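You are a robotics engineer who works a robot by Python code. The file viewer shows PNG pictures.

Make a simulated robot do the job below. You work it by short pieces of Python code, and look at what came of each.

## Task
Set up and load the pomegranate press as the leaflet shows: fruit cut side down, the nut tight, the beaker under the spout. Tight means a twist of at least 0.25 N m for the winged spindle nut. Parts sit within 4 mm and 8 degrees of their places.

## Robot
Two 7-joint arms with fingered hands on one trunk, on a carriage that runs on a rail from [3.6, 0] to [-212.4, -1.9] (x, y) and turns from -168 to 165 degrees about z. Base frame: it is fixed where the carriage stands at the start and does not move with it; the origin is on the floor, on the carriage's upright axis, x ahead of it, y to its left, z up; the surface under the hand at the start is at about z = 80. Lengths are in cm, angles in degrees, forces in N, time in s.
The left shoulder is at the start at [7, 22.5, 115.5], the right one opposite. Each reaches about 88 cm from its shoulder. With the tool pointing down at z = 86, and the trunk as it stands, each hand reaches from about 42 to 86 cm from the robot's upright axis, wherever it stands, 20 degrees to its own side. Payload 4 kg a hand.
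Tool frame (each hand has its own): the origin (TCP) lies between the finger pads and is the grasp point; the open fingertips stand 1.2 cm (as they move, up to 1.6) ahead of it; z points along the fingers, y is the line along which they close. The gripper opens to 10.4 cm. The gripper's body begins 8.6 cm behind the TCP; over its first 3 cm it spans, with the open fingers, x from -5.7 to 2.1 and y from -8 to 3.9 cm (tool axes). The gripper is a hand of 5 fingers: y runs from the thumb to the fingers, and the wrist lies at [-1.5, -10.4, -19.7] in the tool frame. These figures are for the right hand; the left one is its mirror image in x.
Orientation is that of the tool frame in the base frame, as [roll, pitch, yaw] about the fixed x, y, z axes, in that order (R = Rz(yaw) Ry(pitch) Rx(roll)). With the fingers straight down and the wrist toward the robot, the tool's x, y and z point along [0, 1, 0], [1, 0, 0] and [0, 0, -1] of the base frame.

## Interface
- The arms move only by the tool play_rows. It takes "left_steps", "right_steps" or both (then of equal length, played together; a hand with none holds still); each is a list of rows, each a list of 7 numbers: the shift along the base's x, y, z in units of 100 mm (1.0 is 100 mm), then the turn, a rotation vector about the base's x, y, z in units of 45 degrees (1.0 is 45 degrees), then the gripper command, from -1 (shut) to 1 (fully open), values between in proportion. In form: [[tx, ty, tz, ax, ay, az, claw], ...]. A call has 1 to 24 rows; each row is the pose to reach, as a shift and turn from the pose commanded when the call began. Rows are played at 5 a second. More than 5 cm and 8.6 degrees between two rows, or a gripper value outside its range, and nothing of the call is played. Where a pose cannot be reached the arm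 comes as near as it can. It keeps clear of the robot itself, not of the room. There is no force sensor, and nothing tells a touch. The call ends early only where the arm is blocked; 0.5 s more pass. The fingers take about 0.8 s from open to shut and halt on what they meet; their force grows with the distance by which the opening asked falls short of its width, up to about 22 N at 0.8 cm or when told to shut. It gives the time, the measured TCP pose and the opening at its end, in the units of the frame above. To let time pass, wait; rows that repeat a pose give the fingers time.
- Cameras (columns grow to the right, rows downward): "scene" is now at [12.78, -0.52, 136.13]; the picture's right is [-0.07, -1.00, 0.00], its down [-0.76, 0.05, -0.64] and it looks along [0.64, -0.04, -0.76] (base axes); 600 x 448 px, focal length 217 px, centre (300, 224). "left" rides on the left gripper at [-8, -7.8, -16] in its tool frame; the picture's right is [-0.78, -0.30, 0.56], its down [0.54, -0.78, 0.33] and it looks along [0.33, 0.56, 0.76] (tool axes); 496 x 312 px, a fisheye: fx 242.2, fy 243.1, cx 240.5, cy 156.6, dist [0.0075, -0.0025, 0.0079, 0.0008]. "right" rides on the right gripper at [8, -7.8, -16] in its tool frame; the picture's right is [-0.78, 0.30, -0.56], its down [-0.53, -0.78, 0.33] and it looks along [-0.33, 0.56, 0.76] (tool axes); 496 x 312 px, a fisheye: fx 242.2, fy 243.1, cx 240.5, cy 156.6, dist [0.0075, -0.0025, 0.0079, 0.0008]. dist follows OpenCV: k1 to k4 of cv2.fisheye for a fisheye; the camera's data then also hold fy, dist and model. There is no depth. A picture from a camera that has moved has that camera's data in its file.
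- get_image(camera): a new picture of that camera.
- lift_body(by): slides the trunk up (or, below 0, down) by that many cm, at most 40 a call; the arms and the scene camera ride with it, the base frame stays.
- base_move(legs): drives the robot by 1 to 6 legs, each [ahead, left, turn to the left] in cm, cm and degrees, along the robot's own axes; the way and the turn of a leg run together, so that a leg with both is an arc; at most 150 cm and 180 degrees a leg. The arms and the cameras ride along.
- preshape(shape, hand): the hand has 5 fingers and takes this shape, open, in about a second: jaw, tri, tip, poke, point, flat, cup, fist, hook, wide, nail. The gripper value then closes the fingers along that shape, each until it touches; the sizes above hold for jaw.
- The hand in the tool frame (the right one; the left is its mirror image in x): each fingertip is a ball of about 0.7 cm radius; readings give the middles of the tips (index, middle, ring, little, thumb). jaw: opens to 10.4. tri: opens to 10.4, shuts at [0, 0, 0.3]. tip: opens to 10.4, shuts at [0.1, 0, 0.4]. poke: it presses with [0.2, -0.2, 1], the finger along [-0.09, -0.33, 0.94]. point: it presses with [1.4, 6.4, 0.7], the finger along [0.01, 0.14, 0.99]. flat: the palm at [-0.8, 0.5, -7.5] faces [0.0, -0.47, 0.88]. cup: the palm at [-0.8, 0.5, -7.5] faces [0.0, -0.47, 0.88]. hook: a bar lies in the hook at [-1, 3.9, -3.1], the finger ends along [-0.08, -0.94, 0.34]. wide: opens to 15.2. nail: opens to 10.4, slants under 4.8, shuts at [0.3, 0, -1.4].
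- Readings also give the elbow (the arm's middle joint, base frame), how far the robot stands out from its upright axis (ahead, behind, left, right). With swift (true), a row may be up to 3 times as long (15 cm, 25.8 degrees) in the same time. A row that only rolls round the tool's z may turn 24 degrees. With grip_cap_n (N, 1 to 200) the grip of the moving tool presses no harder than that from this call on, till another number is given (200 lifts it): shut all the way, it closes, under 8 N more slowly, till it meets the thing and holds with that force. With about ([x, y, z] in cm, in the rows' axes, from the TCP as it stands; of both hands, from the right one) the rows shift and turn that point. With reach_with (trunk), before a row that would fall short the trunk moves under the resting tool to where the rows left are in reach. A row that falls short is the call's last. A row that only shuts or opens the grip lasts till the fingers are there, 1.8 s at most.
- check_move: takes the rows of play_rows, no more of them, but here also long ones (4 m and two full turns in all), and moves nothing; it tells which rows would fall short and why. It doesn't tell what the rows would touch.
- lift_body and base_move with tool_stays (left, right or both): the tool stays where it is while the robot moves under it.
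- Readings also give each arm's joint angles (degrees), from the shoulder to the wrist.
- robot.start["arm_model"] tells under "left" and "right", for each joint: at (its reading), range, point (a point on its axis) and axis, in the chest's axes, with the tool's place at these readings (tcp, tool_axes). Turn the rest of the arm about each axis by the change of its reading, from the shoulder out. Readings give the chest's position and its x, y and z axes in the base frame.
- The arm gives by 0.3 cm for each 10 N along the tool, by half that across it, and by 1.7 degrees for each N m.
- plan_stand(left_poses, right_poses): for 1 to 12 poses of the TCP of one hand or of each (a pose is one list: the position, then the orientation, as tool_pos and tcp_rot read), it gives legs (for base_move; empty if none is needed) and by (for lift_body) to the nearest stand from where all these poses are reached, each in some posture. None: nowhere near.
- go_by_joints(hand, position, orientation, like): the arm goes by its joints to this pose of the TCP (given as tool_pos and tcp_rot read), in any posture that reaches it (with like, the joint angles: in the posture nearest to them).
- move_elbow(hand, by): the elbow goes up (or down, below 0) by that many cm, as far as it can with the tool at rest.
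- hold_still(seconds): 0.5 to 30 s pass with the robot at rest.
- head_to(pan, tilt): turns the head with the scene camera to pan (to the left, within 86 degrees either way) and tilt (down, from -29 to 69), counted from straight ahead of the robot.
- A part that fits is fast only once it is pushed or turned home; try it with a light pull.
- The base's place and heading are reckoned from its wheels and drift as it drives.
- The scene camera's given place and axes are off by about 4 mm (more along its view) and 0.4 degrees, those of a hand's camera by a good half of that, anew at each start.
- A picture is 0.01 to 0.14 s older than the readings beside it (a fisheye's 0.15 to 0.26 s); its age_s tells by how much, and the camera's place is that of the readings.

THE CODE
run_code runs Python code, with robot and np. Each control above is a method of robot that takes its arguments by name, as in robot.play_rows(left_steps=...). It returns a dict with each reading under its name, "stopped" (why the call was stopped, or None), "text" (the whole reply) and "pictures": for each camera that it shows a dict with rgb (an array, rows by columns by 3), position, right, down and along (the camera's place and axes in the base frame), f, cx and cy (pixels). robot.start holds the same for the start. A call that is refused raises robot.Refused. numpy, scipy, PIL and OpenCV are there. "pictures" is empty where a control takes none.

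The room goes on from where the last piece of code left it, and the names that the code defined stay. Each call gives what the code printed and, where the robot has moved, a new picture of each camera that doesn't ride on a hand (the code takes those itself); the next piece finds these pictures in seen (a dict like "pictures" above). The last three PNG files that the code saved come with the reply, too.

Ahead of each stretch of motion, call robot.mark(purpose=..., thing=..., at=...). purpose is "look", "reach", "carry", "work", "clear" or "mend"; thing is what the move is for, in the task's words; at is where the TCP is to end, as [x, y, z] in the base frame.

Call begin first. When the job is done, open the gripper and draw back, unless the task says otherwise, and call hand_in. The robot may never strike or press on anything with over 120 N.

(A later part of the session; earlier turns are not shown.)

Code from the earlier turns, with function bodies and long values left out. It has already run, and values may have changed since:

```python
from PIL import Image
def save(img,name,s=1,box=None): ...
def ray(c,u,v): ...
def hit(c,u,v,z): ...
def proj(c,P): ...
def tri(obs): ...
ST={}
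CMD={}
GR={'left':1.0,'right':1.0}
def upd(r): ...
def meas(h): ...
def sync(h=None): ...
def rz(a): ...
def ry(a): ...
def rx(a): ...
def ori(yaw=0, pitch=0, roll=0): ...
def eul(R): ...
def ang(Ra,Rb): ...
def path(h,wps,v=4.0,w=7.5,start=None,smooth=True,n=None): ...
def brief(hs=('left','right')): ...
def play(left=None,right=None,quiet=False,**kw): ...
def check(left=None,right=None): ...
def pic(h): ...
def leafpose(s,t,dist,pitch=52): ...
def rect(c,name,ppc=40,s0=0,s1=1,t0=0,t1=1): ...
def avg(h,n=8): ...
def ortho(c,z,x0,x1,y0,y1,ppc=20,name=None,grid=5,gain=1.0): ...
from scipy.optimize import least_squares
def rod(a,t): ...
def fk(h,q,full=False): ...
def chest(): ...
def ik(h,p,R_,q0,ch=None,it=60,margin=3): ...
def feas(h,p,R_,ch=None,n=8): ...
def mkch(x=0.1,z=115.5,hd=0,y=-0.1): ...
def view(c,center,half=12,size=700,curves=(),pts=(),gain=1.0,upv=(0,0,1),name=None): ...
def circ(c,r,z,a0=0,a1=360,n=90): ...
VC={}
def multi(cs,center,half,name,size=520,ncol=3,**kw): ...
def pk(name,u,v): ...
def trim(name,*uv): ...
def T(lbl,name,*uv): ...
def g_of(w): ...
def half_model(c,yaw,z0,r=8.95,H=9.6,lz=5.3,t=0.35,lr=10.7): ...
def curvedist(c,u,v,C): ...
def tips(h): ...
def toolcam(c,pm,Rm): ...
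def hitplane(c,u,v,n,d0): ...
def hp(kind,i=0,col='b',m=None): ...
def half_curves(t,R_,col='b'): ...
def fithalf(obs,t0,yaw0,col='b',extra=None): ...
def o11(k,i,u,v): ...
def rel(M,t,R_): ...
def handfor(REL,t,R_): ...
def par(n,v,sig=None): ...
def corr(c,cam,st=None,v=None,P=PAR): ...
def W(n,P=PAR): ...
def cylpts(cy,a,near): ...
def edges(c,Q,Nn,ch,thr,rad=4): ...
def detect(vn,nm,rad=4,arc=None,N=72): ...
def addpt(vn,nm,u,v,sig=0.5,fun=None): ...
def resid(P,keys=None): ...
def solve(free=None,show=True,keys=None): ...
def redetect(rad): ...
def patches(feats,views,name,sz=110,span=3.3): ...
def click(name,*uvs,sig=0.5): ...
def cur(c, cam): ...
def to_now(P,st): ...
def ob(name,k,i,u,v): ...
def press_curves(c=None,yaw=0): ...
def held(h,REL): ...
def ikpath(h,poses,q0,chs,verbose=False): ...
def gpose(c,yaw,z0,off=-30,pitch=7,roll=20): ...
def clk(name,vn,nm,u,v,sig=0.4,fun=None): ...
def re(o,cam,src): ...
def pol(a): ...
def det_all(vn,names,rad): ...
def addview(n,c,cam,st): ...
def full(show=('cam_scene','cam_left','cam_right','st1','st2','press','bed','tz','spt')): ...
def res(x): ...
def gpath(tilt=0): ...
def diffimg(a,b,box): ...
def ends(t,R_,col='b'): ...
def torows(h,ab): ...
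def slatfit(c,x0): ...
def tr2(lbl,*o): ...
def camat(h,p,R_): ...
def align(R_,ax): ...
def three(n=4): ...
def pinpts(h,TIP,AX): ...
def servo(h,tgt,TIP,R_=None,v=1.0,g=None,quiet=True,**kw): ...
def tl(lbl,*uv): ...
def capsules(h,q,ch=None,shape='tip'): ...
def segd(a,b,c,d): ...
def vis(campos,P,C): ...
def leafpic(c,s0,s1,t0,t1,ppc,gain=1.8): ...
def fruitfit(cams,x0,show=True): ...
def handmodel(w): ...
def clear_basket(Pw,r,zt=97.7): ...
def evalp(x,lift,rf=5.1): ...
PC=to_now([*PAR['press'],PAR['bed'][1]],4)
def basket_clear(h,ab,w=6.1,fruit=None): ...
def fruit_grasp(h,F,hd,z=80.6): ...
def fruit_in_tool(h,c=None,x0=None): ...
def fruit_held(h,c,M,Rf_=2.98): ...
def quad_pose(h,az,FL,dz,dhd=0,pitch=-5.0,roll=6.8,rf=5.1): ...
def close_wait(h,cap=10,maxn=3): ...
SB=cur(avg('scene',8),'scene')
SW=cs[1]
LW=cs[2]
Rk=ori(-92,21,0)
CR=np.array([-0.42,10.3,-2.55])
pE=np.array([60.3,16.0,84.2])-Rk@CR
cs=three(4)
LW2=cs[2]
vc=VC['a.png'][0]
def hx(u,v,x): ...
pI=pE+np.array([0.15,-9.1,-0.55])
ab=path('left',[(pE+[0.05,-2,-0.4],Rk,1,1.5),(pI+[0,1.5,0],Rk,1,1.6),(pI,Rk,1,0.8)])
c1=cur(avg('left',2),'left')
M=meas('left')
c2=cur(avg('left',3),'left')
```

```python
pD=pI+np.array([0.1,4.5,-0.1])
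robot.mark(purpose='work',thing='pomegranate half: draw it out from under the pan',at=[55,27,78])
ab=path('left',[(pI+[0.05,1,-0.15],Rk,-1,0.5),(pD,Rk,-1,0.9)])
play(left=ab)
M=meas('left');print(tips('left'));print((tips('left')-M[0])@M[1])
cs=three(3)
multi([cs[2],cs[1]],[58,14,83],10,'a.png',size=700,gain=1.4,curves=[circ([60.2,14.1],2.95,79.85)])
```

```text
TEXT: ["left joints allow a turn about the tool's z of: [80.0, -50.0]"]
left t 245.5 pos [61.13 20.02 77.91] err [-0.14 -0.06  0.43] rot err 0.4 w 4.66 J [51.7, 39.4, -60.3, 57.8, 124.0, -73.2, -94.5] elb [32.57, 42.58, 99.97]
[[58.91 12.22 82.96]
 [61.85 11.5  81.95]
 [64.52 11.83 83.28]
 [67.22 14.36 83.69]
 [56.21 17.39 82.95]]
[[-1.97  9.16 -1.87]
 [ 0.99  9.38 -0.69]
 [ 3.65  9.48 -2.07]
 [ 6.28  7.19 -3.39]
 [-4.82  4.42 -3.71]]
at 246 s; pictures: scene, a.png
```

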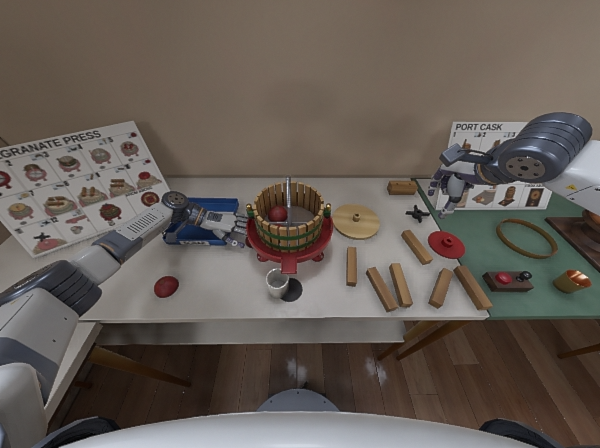

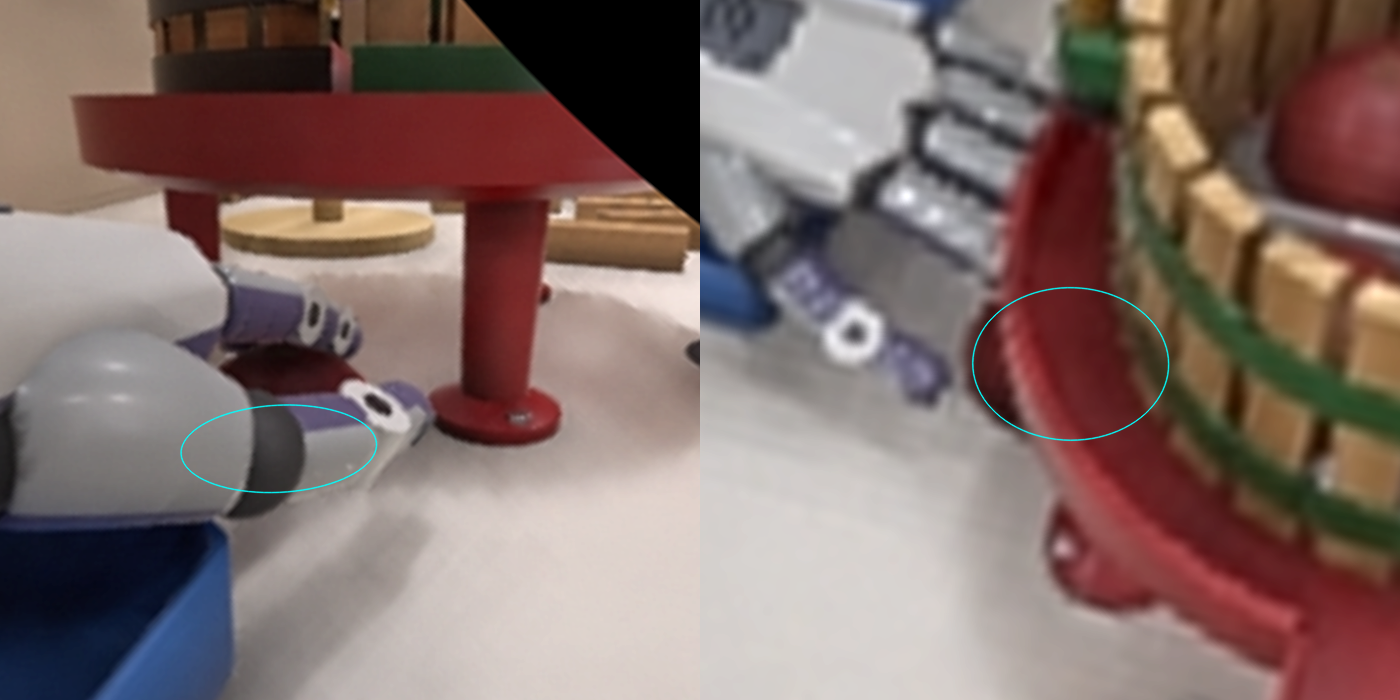

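```python
vc=VC['a.png'][0];print('tray corner',hit(vc,222,527,82.2),hit(vc,230,660,79.85))
C0=np.array([60.0,14.2,79.85]);loc=Rk.T@(C0-pD)
def rk(xy,hd,pit): 
    R_=ori(hd,pit,0);return (np.r_[xy,79.85]-R_@loc,R_,-1,1.1)
wps=[rk((58.9,16.2),-80,19),rk((56.0,18.3),-62,15),rk((52.3,20.2),-45,13)]
ab=path('left',wps,w=4.5)
r=check(left=ab)
if 'every row is in reach' in r['text']:
    play(left=ab)
    M=meas('left');print(tips('left'))
    cs=three(3)
    multi([cs[2],cs[1]],[53,20,82],10,'a.png',size=700,gain=1.2,curves=[circ([52.3,20.2],2.95,79.85)])
```

```text
tray corner [58.4  22.18 82.2 ] [58.06 22.93 79.85]
13 rows: every row is in reach
left fingertips at the last pose, as now bent (base frame): [[53.3, 18.2, 82.3], [55.5, 19.8, 81.2], [57.4, 21.9, 82.4], [57.5, 25.5, 83.3], [47.7, 19.6, 83.0]]
TEXT: ["left joints allow a turn about the tool's z of: [0.0, 0.0]"]
left t 250.7 pos [48.75 25.56 78.63] err [0.08 0.22 0.3 ] rot err 0.8 w 4.81 J [36.5, 77.0, -70.2, 115.7, 70.3, -15.6, -7.3] elb [16.95, 55.2, 108.73]
[[53.35 18.19 82.61]
 [55.69 19.95 81.69]
 [57.53 22.04 82.87]
 [57.54 25.64 83.66]
 [47.76 19.72 83.26]]
at 251 s; pictures: scene, a.png
```

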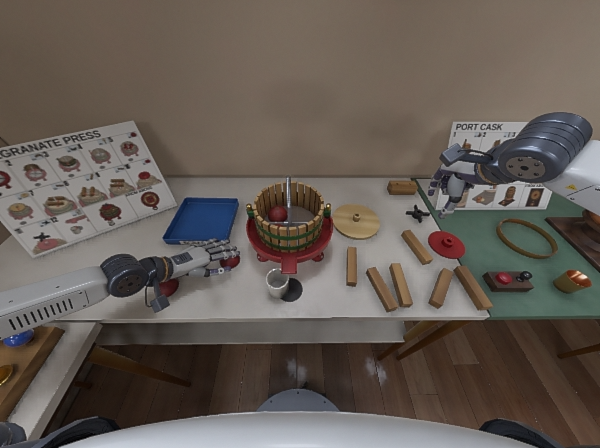

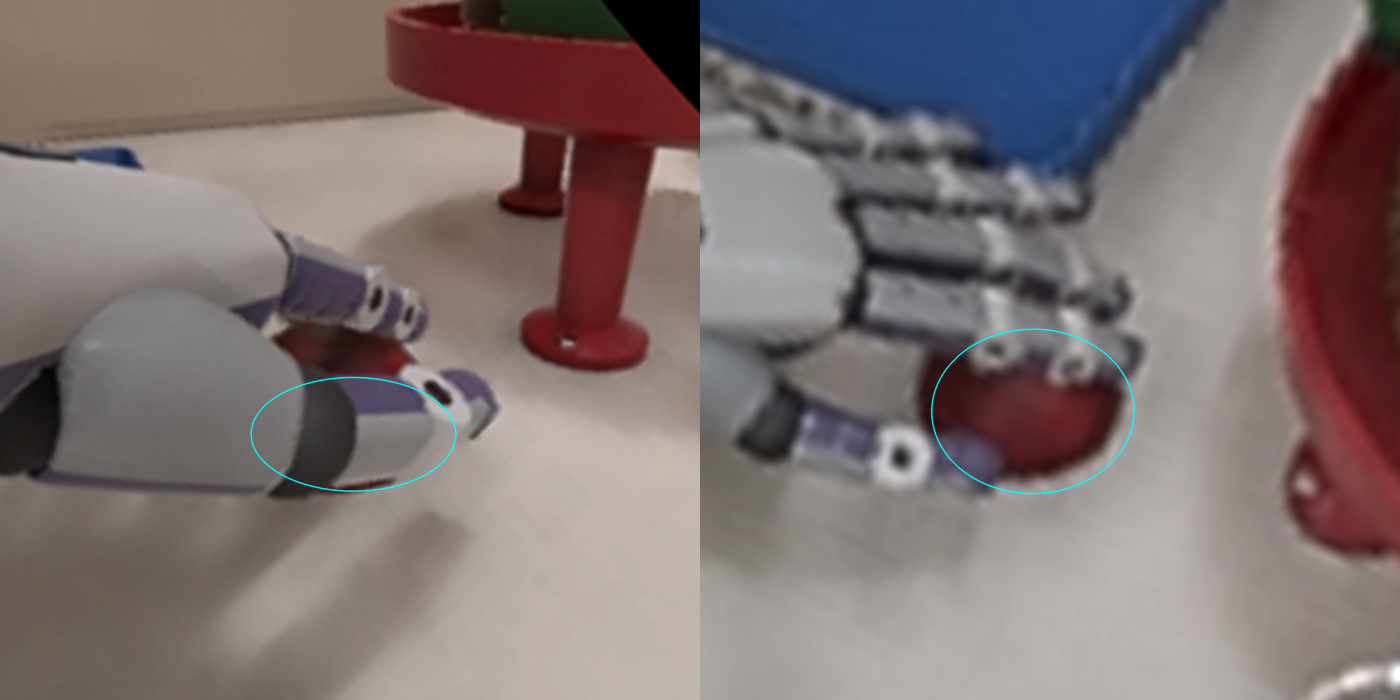

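```python
pg,Rg=fruit_grasp('left',(52.5,20.6),-38)
ph=pg+[0,0,6]
p0,R0_=CMD['left']
ab=path('left',[(p0+[0,0,1.5],R0_,0.3,0.8),(ph,Rg,0.5,2.0)],w=5)
r=check(left=ab)
o=ikpath('left',[(a[0],a[1]) for a in ab],ST['left_joint angles'],[chest()]*len(ab));print(o[-1])
robot.mark(purpose='reach',thing='third pomegranate half',at=[float(v) for v in pg])
if 'every row is in reach' in r['text']:
    play(left=ab,grip_cap_n=200)
    r=robot.preshape(shape='tip',hand='left');upd(r);GR['left']=1
    print(tips('left'),ST['left_gripper_width'])
    cs=three(4)
    Fm=fruitfit([cs[2],cs[1]],[52.5,20.6,2.96,79.95,79.87])
    multi([cs[2],cs[1]],[53,20,82],10,'a.png',size=700,gain=1.2,curves=[circ(Fm,Fm[2],Fm[4])])
```

```text
7 rows: every row is in reach
left fingertips at the last pose, as now bent (base frame): [[58.3, 13.4, 88.6], [60.3, 15.5, 87.8], [62.2, 17.5, 89.5], [61.7, 20.9, 91.1], [52.7, 13.9, 90.1]]
[ 50.8   62.45 -62.22 123.02  53.13 -60.05  20.43   0.  ]
TEXT: ["left joints allow a turn about the tool's z of: [200.0, -130.0]"]
left t 255.0 pos [51.97 21.35 86.72] err [-0.51  0.79 -0.25] rot err 1.6 w 5.02 J [52.2, 63.4, -64.3, 123.2, 53.1, -60.4, 21.3] elb [24.18, 51.58, 106.59]
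[[56.88 17.03 86.88]
 [52.21 21.24 91.38]
 [52.99 22.61 92.35]
 [53.51 23.53 93.11]
 [47.6  23.8  86.84]] 9.95
fruit [51.8  21.17  2.86 80.19 79.86] [24, 36] 0.25
at 256 s; pictures: scene, a.png
```

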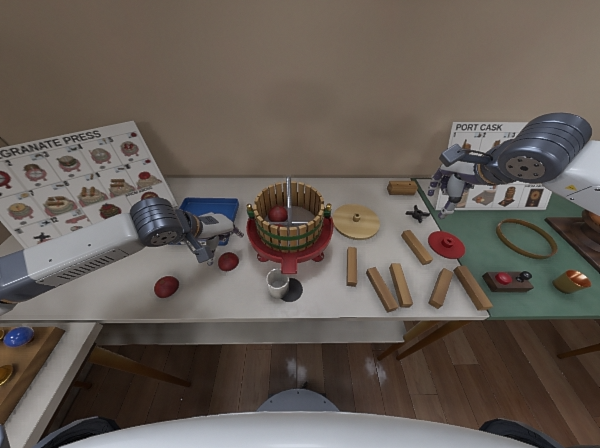

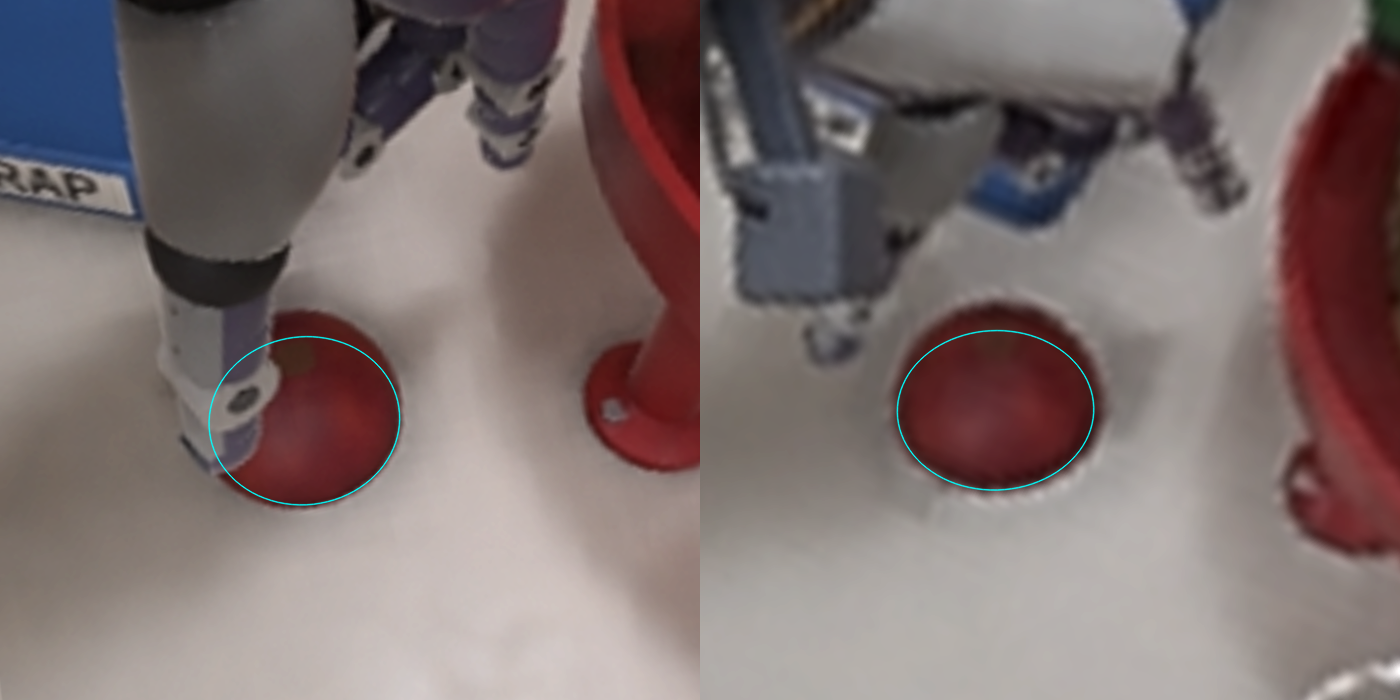

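```python
upd(robot.get_image('scene')) if False else None
M=meas('left');print(M[0]-CMD['left'][0],ang(M[1],CMD['left'][1]))
S=cur(avg('scene',8),'scene')
multi([SW,S],[59,2.3,90],18,'a.png',size=700,gain=1.2,curves=[circ(PC,12.65,89.9),circ(PC,9.0,97.6)])
multi([SB,S],[66,30,82],16,'b.png',size=600,gain=1.2,curves=[np.array([[57.5,22.5,82.2],[79,22.5,82.2],[79,44,82.2],[57.5,44,82.2],[57.5,22.5,82.2]])])
```

```text
[-0.16  0.15  0.18] 0.3057188906498394
at 256 s; pictures: a.png, b.png
```

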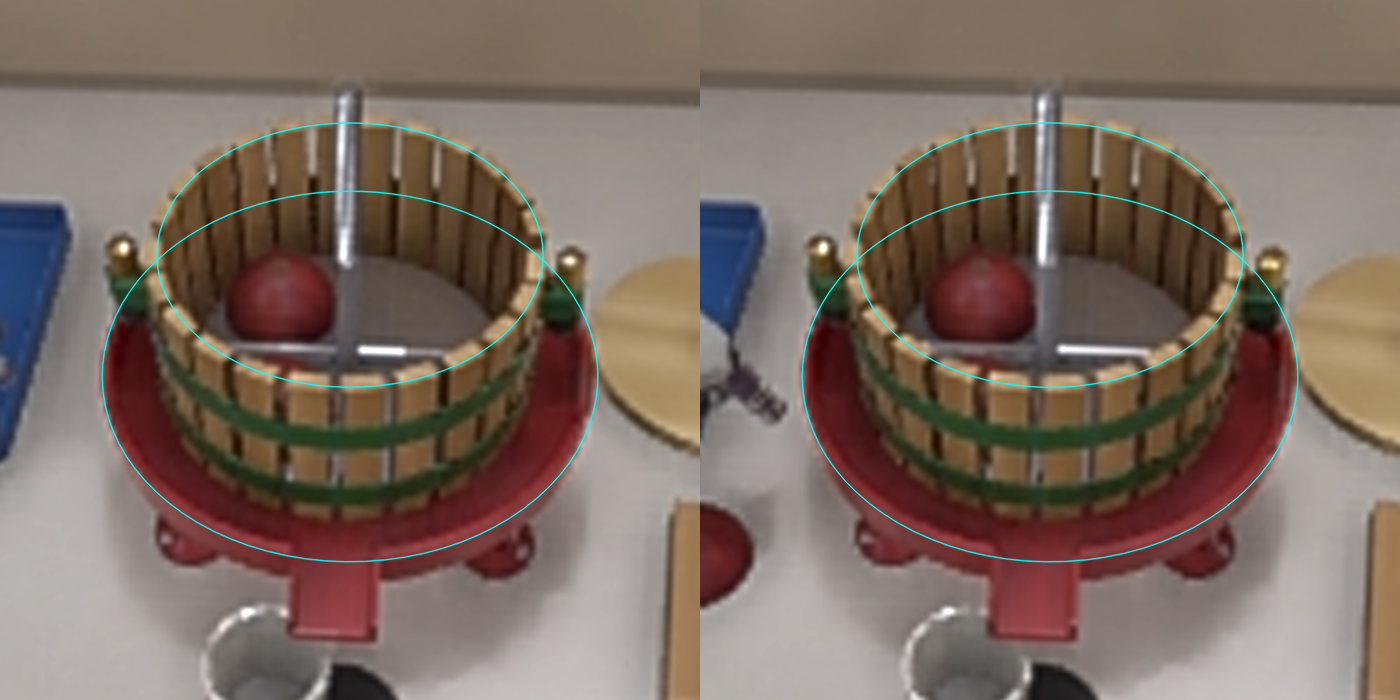

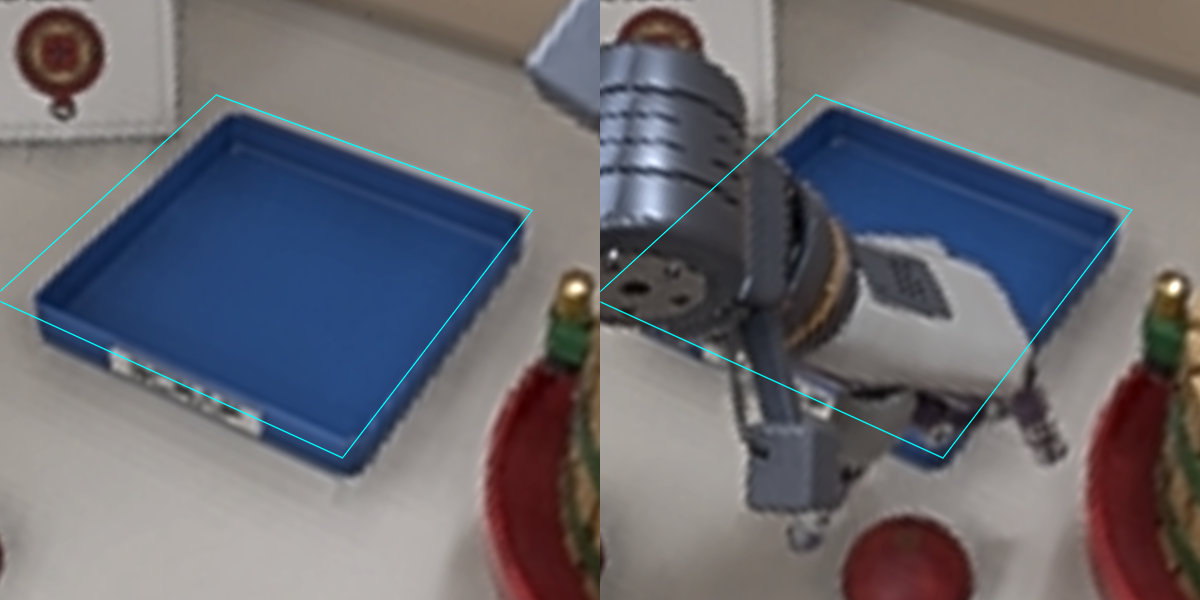

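```python
Fl=fruitfit([cs[2]],[51.8,21.17,2.93,80.1,79.87])
F=(Fm[:2]+Fl[:2])/2
pg,Rg=fruit_grasp('left',F+[0.08,-0.08],-38,z=80.55)
robot.mark(purpose='reach',thing='third pomegranate half',at=[float(v) for v in pg])
ab=path('left',[(pg+[0,0,1.5],Rg,g_of(7.4),1.6),(pg,Rg,None,0.75)])
play(left=ab)
print(tips('left'))
close_wait('left',10)
brief(('left',));print(tips('left'))
c=avg('left',3);M=meas('left')
FL3=fruit_held('left',c,M)
cs=three(2)
multi([cs[2],cs[1]],M[0],8,'a.png',size=600)
```

```text
fruit [51.88 21.37  3.05 79.87 79.87] [24] 0.12
TEXT: ["left joints allow a turn about the tool's z of: [200.0, -80.0]"]
left t 257.4 pos [51.83 21.27 81.2 ] err [-0.07  0.12  0.28] rot err 0.5 w 7.3 J [45.0, 62.9, -66.4, 120.0, 45.2, -51.7, 21.8] elb [23.11, 51.73, 104.77]
[[55.14 18.78 80.74]
 [51.75 21.7  86.13]
 [52.35 23.16 86.97]
 [53.06 24.11 87.79]
 [48.32 23.88 80.9 ]]
TEXT: ["left joints allow a turn about the tool's z of: [200.0, -80.0]"]
t 259.3 w 5.79
TEXT: ["left joints allow a turn about the tool's z of: [200.0, -80.0]"]
t 260.4 w 5.28
TEXT: ["left joints allow a turn about the tool's z of: [200.0, -80.0]"]
t 261.2 w 5.25
left t 261.2 pos [51.91 21.24 81.19] err [0.01 0.09 0.27] rot err 0.5 w 5.25 J [45.1, 62.9, -66.3, 120.1, 45.1, -51.7, 21.9] elb [23.36, 51.89, 104.83]
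[[54.38 19.42 80.81]
 [51.86 21.52 87.11]
 [52.58 22.88 87.94]
 [53.07 23.85 88.63]
 [48.96 23.58 80.9 ]]
fruit in tool [-0.5  -0.4   0.87] 50 0.22
at 261 s; pictures: scene, a.png
```

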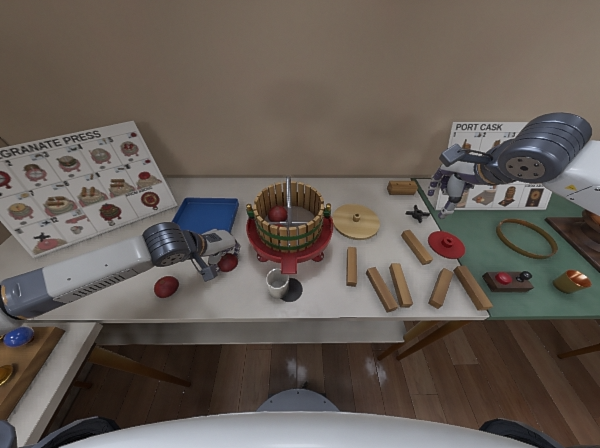

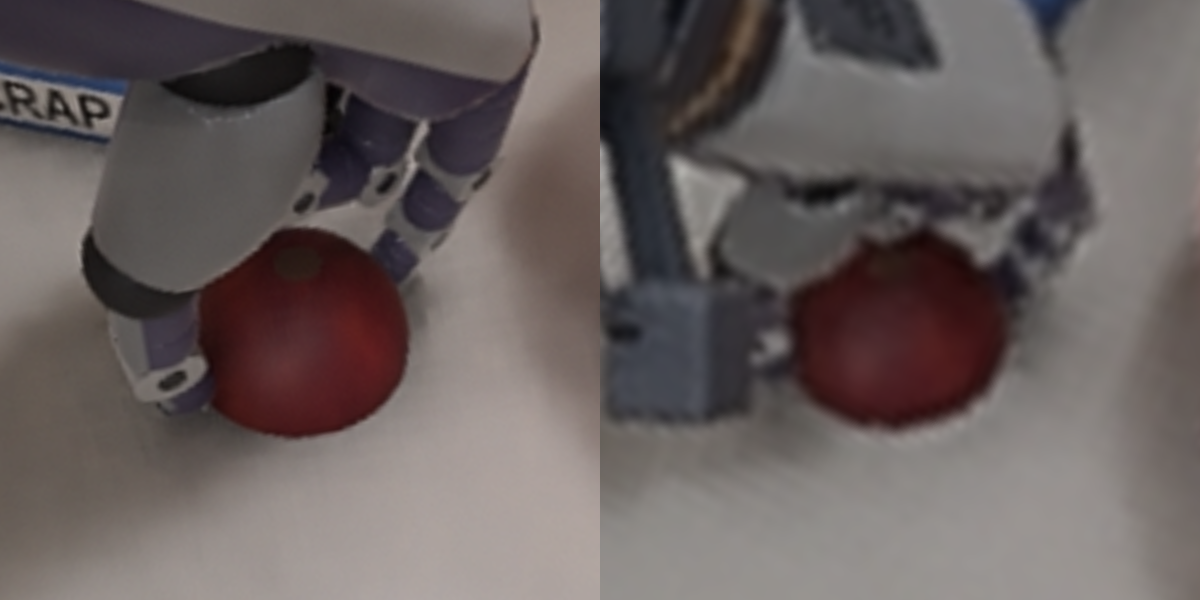

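```python
FL=np.array([-0.35,-0.2,1.1])
pq,Rq=quad_pose('left',-135,FL,0.3,roll=7.6)
print(pq,eul(Rq))
w1=[(pg+[0,0,1.5],None,-1,0.6),(pg+[-0.3,0.3,4],None,-1,1.5)]
w2=[(np.r_[50.0,20,97],ori(-40,-2.5,7),-1,3.5),(np.r_[49.5,14,102.5],ori(-43,-4,7.4),-1,3.5),(np.r_[50.5,3,103],Rq,-1,3.5),(np.r_[pq[:2]+[-1.5,-0.3],102.7],Rq,-1,2.5),(np.r_[pq[:2],102],Rq,-1,1.5)]
ab=path('left',w1+w2+[(pq+[0,0,4],Rq,-1,2),(pq,Rq,-1,1)])
r=check(left=ab)
print(basket_clear('left',ab,5.4))
robot.mark(purpose='carry',thing='third pomegranate half',at=[float(v) for v in pq])
play(left=path('left',w1),quiet=True)
print(ST['left_gripper_width'])
if ST['left_gripper_width']>4.95 and 'every row is in reach' in r['text']:
    play(left=path('left',w2))
c=avg('left',3);M=meas('left')
FL3=fruit_held('left',c,M);print(tips('left'))
cs=three(2)
multi([cs[2],cs[1]],M[0]-[0,0,3],12,'a.png',size=600)
```

```text
[55.76 -1.35 90.46] [-174.96   -7.57   44.33]
25 rows: every row is in reach
left fingertips at the last pose, as now bent (base frame): [[57.9, -3.3, 89.9], [56.0, -1.4, 96.4], [56.9, -0.2, 97.3], [57.6, 0.7, 98.0], [53.1, 1.4, 90.6]]
[(6.1, 15.0, 3.4), (6.1, 15.0, 3.2), (6.2, 15.1, 3.1), (6.4, 15.3, 3.1), (6.3, 15.1, 3.0), (6.0, 14.8, 3.8), (5.7, 14.6, 4.9), (5.8, 14.0, 7.1), (4.4, 11.8, 8.5), (3.9, 9.8, 10.6), (3.6, 7.3, 11.3), (3.9, 5.4, 12.0), (4.4, 4.0, 12.1), (4.5, 2.7, 12.1), (4.3, 1.4, 14.8), (4.0, 1.8, 24.5), (3.7, 0.9, 26.1), (2.4, 0.4, 24.2), (1.7, 0.4, 22.3), (1.0, 0.4, 20.3), (0.5, 0.2, 18.5), (0.5, 0.2, 17.5), (0.4, 0.2, 16.6), (0.4, 0.2, 15.6), (0.3, 0.2, 14.6)]
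TEXT: ["left joints allow a turn about the tool's z of: [200.0, -80.0]"]
5.22
TEXT: ["left joints allow a turn about the tool's z of: [160.0, -160.0]"]
left t 265.7 pos [ 55.76  -1.21 102.15] err [-0.    0.14  0.15] rot err 0.2 w 5.18 J [81.3, 22.4, -67.9, 105.6, 63.4, -87.1, 30.0] elb [42.38, 33.68, 111.69]
fruit in tool [-0.3  -0.31  1.6 ] 50 0.32
[[ 57.91  -3.27 101.52]
 [ 56.02  -1.35 108.15]
 [ 57.02  -0.26 109.02]
 [ 57.72   0.71 109.65]
 [ 53.11   1.48 102.19]]
at 266 s; pictures: scene, a.png
```

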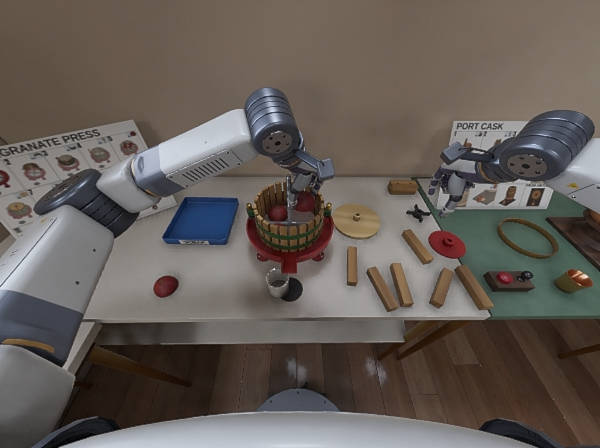

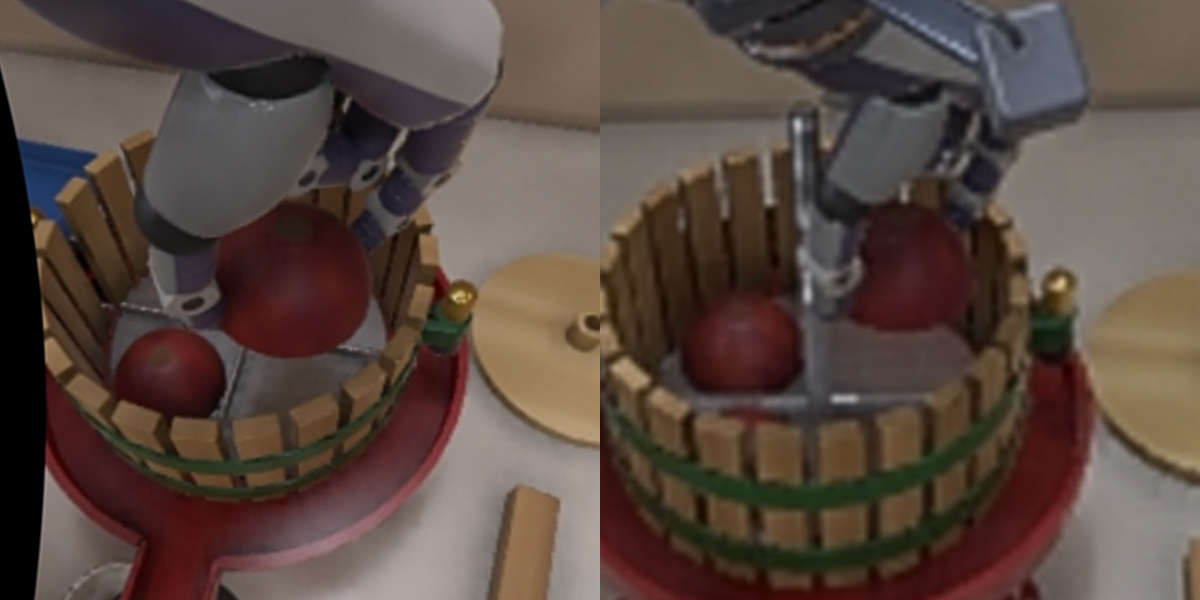

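```python
cs=three(5);M=meas('left')
def held2(cams,M,x0,r=2.95):
    x=np.array(x0,float)
    def sil(c,x,a):
        C=np.array(x);d=C-c['position'];D=np.linalg.norm(d);d=d/D
        e1=np.cross(d,[0,0,1.]);e1/=np.linalg.norm(e1);e2=np.cross(e1,d)
        P=C-d*r*r/D+r*np.sqrt(1-r*r/D/D)*(np.cos(a)[:,None]*e1+np.sin(a)[:,None]*e2)
        hh=np.cross([0,0,1.],e1);B=C-[0,0,.08]+r*(np.cos(a)[:,None]*e1+np.sin(a)[:,None]*hh)
        return np.where((np.sin(a)>0)[:,None],P,B)
    a=np.radians(np.arange(2.5,360,5.))
    for rad in (5,2.5):
        obs=[]
        for c in cams:
            Q=proj(c,sil(c,x,a));Nn=Q-Q.mean(0);Nn/=np.linalg.norm(Nn,axis=1)[:,None]
            q,ok=edges(c,Q,Nn,[1,-1,0],4,rad);obs.append((c,a[ok],q[ok],Nn[ok]))
        f=lambda x:np.concatenate([((proj(c,sil(c,x,aa))-q)*Nn).sum(1) for c,aa,q,Nn in obs])
        s=least_squares(f,x,loss='cauchy',f_scale=0.4);x=s.x
    print('held',M[1].T@(x-M[0]),x-np.r_[PC[:2],0],[len(o[1]) for o in obs])
    return x,[sil(c,x,a) for c in cams]
x,sl=held2([cs[2],cs[1]],M,M[0]+M[1]@[-0.4,-0.3,1.3])
ims=[view(c,x,6,600,curves=[s],gain=1.4)[0] for c,s in zip([cs[2],cs[1]],sl)]
Image.fromarray(np.hstack(ims)).save('a.png')
```

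```text
held [-0.44 -0.48  1.17] [ -3.87  -3.32 100.98] [52, 50]
at 266 s; pictures: a.png
```

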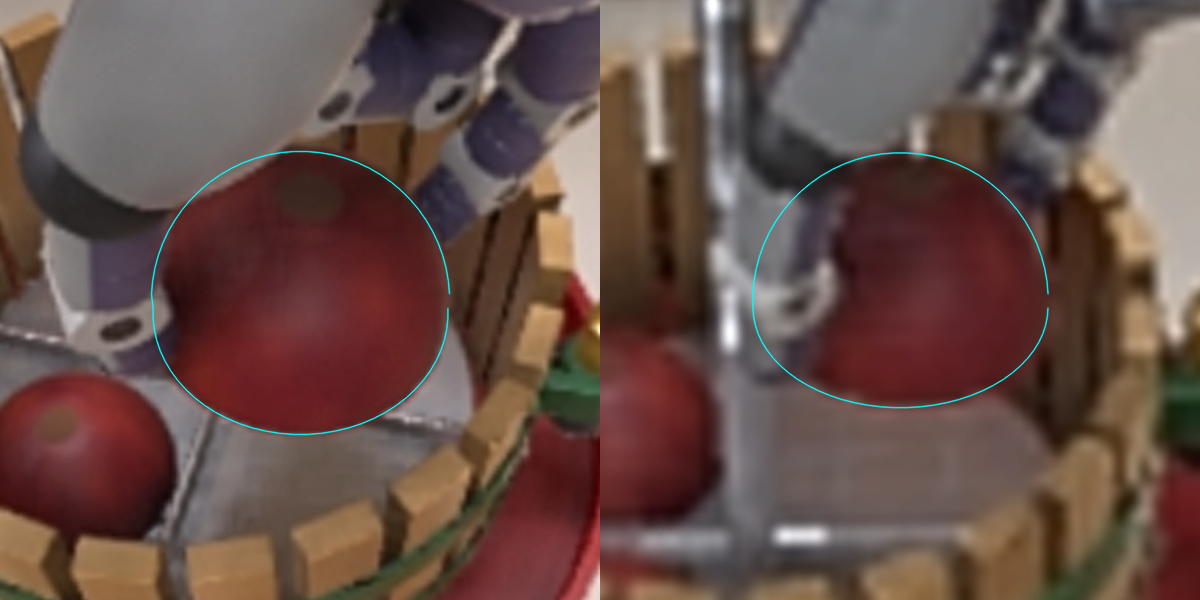

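```python
FL=np.array([-0.40,-0.36,1.17])
pq,Rq=quad_pose('left',-135,FL,0.2,roll=8.0,rf=5.15)
pq=pq+[0,-0.08,0]
ab=path('left',[(pq+[0,0,9.5],Rq,-1,2.0),(pq+[0,0,3],Rq,-1,2.2),(pq,Rq,-1,1)])
print(basket_clear('left',ab,5.4))
play(left=ab)
print(tips('left'))
M=meas('left');print('fruit centre',M[0]+M[1]@FL-np.r_[PC[:2],0])
cs=three(2)
multi([cs[2],cs[1]],M[0]+[0,0,3],10,'a.png',size=600)
```

```text
[(2.1, 0.6, 24.0), (1.4, 0.6, 21.8), (0.5, 0.5, 19.7), (0.2, 0.4, 17.5), (0.2, 0.4, 16.5), (0.2, 0.4, 15.5), (0.1, 0.4, 14.6)]
TEXT: ["left joints allow a turn about the tool's z of: [180.0, -150.0]"]
left t 267.4 pos [55.87 -1.26 90.82] err [0.   0.3  0.39] rot err 0.9 w 5.15 J [69.7, 24.3, -74.6, 106.4, 50.4, -77.5, 31.1] elb [40.39, 34.75, 105.54]
[[58.04 -3.31 90.23]
 [56.06 -1.35 96.83]
 [57.04 -0.25 97.7 ]
 [57.73  0.72 98.33]
 [53.22  1.49 90.78]]
fruit centre [-3.63 -3.44 89.64]
at 267 s; pictures: scene, a.png
```

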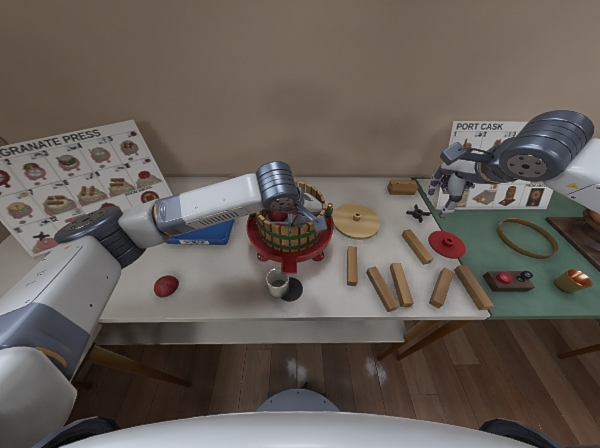

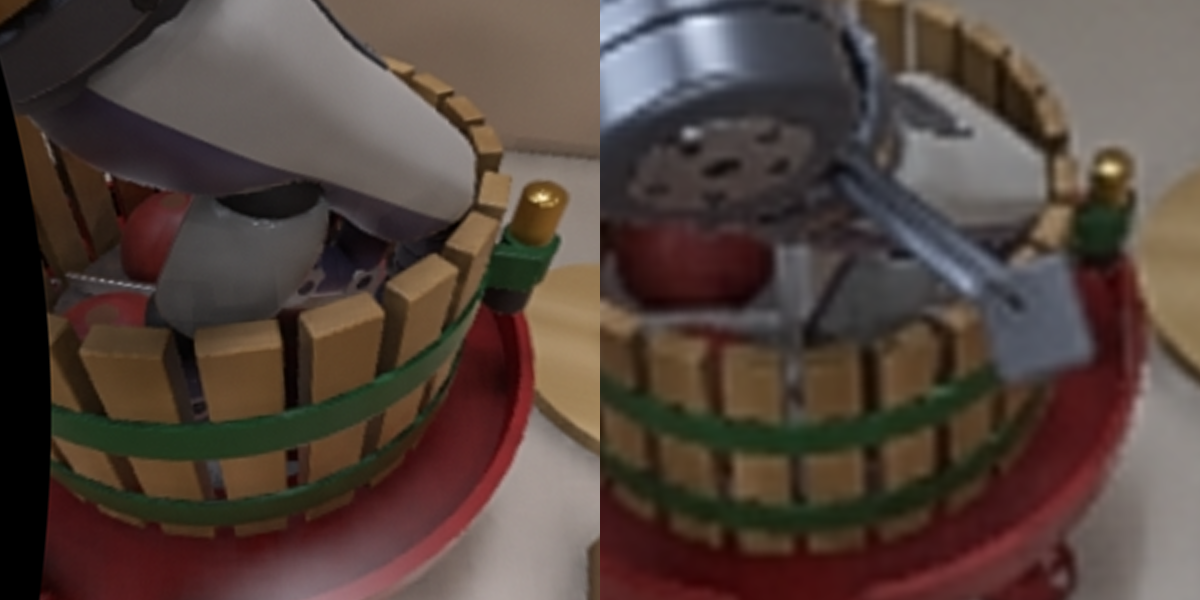

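```python
robot.mark(purpose='clear',thing='third pomegranate half',at=[float(v) for v in pq+[0,0,12]])
play(left=[(pq,Rq,g_of(6.2))]*2,grip_cap_n=4,quiet=True)
print(tips('left'))
ab=path('left',[(pq+[0,0,2],Rq,None,1.0),(pq+[0,0,9],Rq,None,2.5),(pq+[-0.5,-0.5,12.5],Rq,None,2.5)])
play(left=ab,grip_cap_n=200)
cs=three(4);LQ=cs[2]
cv_=[circ(PC[:2]+[sx*3.6,sy*3.6],2.95,89.0) for sx in(1,-1) for sy in (1,-1)]
multi([cs[2],cs[1]],[58,2,91],9,'a.png',size=700,curves=cv_,gain=1.4,pts=[np.r_[PC[:2]+[sx*3.6,sy*3.6],91.95] for sx in(1,-1) for sy in (1,-1)]+[np.r_[PC[:2],89.5]])
```

```text
TEXT: ["left joints allow a turn about the tool's z of: [180.0, -150.0]"]
[[58.36 -3.57 90.31]
 [56.13 -1.42 96.95]
 [57.12 -0.32 97.82]
 [57.8   0.66 98.45]
 [52.92  1.39 90.89]]
TEXT: ["left joints allow a turn about the tool's z of: [160.0, -160.0]"]
left t 271.4 pos [ 55.14  -1.79 103.09] err [-0.23  0.27  0.16] rot err 0.2 w 6.2 J [81.4, 21.0, -67.1, 106.2, 62.6, -89.1, 31.1] elb [42.9, 32.74, 112.23]
at 271 s; pictures: scene, a.png
```

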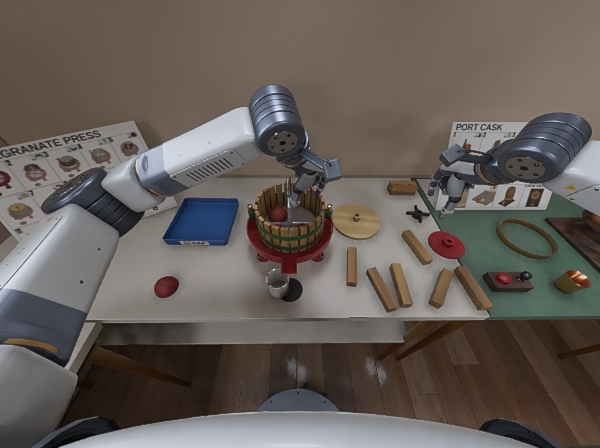

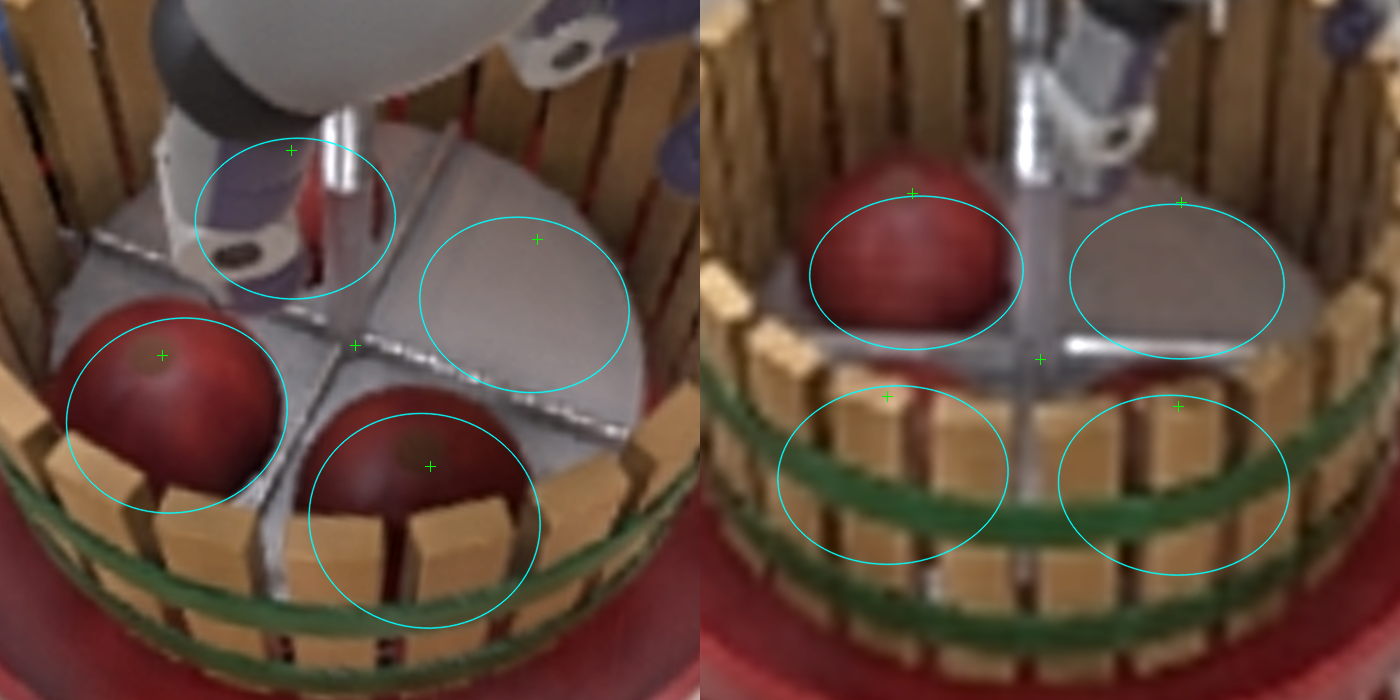

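```python
pg,Rg=fruit_grasp('left',(43.72,36.33),35)
ph=pg+[0,0,6]
pz,Rz_=quad_pose('left',-45,np.array([-0.2,-0.25,1.15]),0.3,roll=7.6)
ab=path('left',[(np.array([50.5,-0.5,104]),ori(-40,-4,7),None,3),(np.array([48,10,103]),ori(-18,-2,7),g_of(7),4.5),(np.array([44.3,32,93]),ori(28,-0.5,6.6),g_of(7.4),4.5),(ph,Rg,None,3)])
print(basket_clear('left',ab,7))
full=ab+path('left',[(pg,Rg,None),(np.array([50,25,104]),ori(38,-3,7),None),(np.array([58,10,110]),ori(42,-3,7),None),(pz+[0,0,19],Rz_,None),(pz,Rz_,None)],start=ab[-1])
r=check(left=full)
o=ikpath('left',[(a[0],a[1]) for a in full],ST['left_joint angles'],[chest()]*len(full));print(o[::4],o[-1])
```

```text
[(4.6, 2.5, 12.7), (5.0, 4.1, 13.1), (5.2, 4.8, 12.8), (4.5, 5.3, 12.7), (4.0, 7.7, 11.6), (4.1, 10.8, 10.1), (6.6, 14.4, 9.4), (9.9, 17.8, 10.2), (13.3, 19.3, 12.3), (16.1, 19.7, 15.4), (15.9, 20.7, 18.8), (15.6, 21.6, 18.7), (15.4, 22.5, 17.5), (15.5, 23.5, 16.5)]
35 rows: every row is in reach
left fingertips at the last pose, as now bent (base frame): [[65.4, 1.8, 89.8], [62.6, -0.7, 95.3], [61.4, 0.2, 96.4], [60.7, 0.9, 97.2], [60.0, -3.6, 90.6]]
[[  81.71   22.45  -66.95  111.69   62.76  -91.25   37.48    0.  ]
 [  82.45   40.    -67.57  131.99   61.46 -100.48   63.49    0.  ]
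 [  76.67   62.28  -74.36  141.     52.62 -100.89   80.83    0.21]
 [  67.3    78.39  -82.6   139.     39.75  -92.42   92.75    0.  ]
 [  64.27   73.23  -85.03  134.49   36.17  -93.04   97.86    0.  ]
 [  88.35   58.41  -81.22  130.13   61.48 -111.51   99.05    0.02]
 [ 110.01   34.57  -93.75  109.64   78.35 -110.63  106.94    0.01]
 [ 113.91    7.49  -99.86   77.21   85.53 -106.53  104.92    0.01]
 [ 105.12   -0.4  -108.22   70.68   83.54  -96.96  110.13    0.  ]] [  98.3    -1.54 -112.42   70.08   79.53  -91.58  113.8     0.  ]
at 271 s; pictures: scene
```

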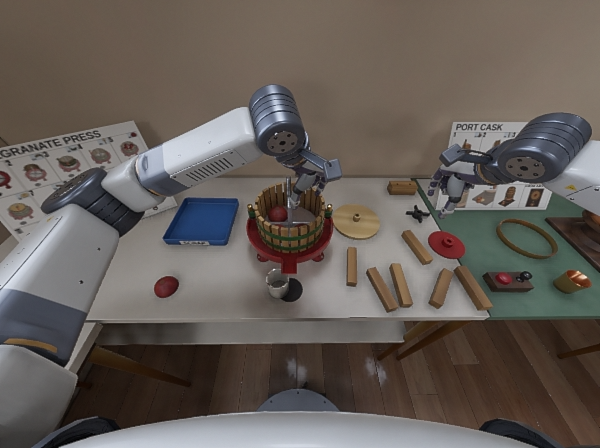

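```python
pg,Rg=fruit_grasp('left',(43.72,36.33),20)
ph=pg+[0,0,6]
ab=path('left',[(np.array([50.5,-0.5,104]),ori(-40,-4,7),None,3),(np.array([48,10,103]),ori(-22,-2,7),g_of(7),4.5),(np.array([44.3,32,93]),ori(15,-0.5,6.6),g_of(7.4),4.5),(ph,Rg,None,3)])
robot.mark(purpose='reach',thing='fourth pomegranate half',at=[float(v) for v in pg])
play(left=ab)
cs=three(4)
Fm=fruitfit([cs[2],cs[1]],[43.72,36.33,2.96,79.95,79.87])
Fl=fruitfit([cs[2]],[43.72,36.33,2.96,79.95,79.87])
multi([cs[2],cs[1]],[43.7,36.3,82],10,'a.png',size=600,gain=1.2,curves=[circ(Fm,Fm[2],Fm[4])])
print(tips('left'))
```

```text
TEXT: ["left joints allow a turn about the tool's z of: [240.0, -90.0]"]
left t 274.4 pos [43.52 36.5  87.14] err [-0.22  0.21  0.17] rot err 0.1 w 7.37 J [47.7, 85.9, -68.7, 138.0, 34.4, -76.4, 80.0] elb [14.33, 56.0, 113.81]
fruit [43.77 36.32  2.95 80.19 80.06] [36, 36] 0.2
fruit [43.81 36.43  2.99 79.97 79.87] [36] 0.11
[[47.53 38.05 86.61]
 [43.11 36.72 92.  ]
 [42.2  37.93 92.91]
 [41.86 38.99 93.72]
 [39.35 35.07 86.94]]
at 274 s; pictures: scene, a.png
```

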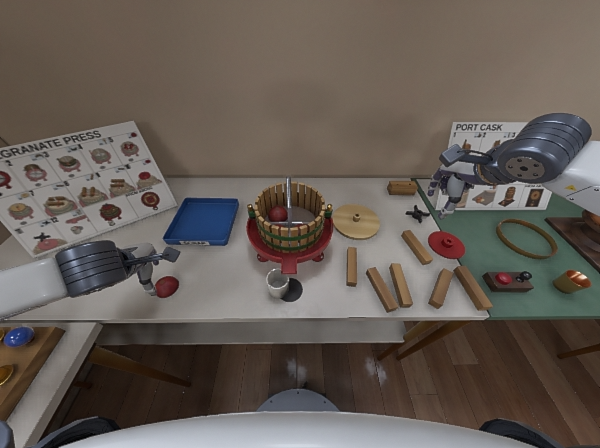

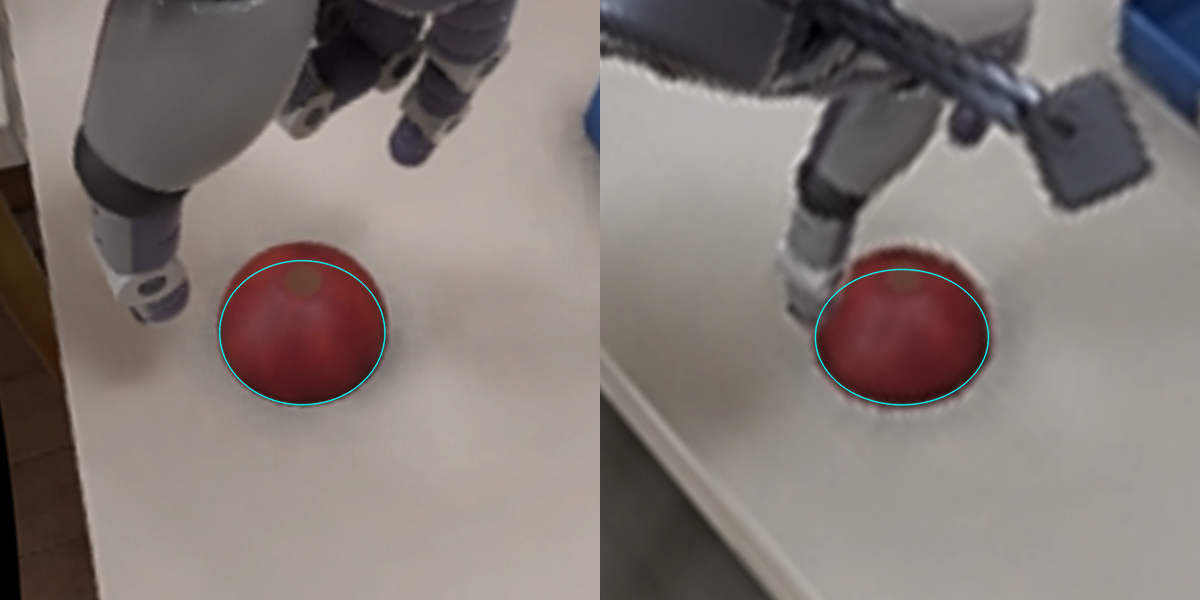

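```python
pg,Rg=fruit_grasp('left',np.array([43.78,36.35])+[0.18,-0.3],20,z=80.53)
ab=path('left',[(pg+[0,0,1.5],Rg,None,2.3),(pg,Rg,None,0.75)])
play(left=ab)
print(tips('left'))
close_wait('left',10)
brief(('left',));print(tips('left'))
cs=three(3);M=meas('left')
x,sl=held2([cs[2],cs[1]],M,M[0]+M[1]@[-0.2,-0.3,1.1])
ims=[view(c,x,7,600,curves=[s],gain=1.3)[0] for c,s in zip([cs[2],cs[1]],sl)]
Image.fromarray(np.hstack(ims)).save('a.png')
```

```text
TEXT: ["left joints allow a turn about the tool's z of: [240.0, -90.0]"]
left t 275.6 pos [43.91 36.   81.13] err [-0.07 -0.01  0.23] rot err 0.4 w 7.35 J [41.3, 80.8, -72.9, 132.9, 23.5, -73.0, 85.1] elb [15.79, 55.66, 111.11]
[[47.97 37.61 80.66]
 [43.46 36.2  85.98]
 [42.55 37.4  86.89]
 [42.2  38.45 87.71]
 [39.74 34.57 80.9 ]]
TEXT: ["left joints allow a turn about the tool's z of: [240.0, -90.0]"]
t 277.2 w 5.95
TEXT: ["left joints allow a turn about the tool's z of: [240.0, -90.0]"]
t 278.3 w 5.22
TEXT: ["left joints allow a turn about the tool's z of: [240.0, -90.0]"]
t 279.2 w 5.16
left t 279.2 pos [44.   36.11 81.24] err [0.02 0.1  0.34] rot err 0.5 w 5.16 J [41.4, 80.8, -72.8, 132.9, 23.7, -73.0, 84.9] elb [15.79, 55.66, 111.11]
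[[46.98 37.29 80.92]
 [43.65 36.2  87.21]
 [43.   37.56 87.9 ]
 [42.39 38.64 88.65]
 [40.76 35.03 80.95]]
held [-0.06 -0.31  0.84] [-15.32  33.72  80.4 ] [39, 38]
at 279 s; pictures: scene, a.png
```

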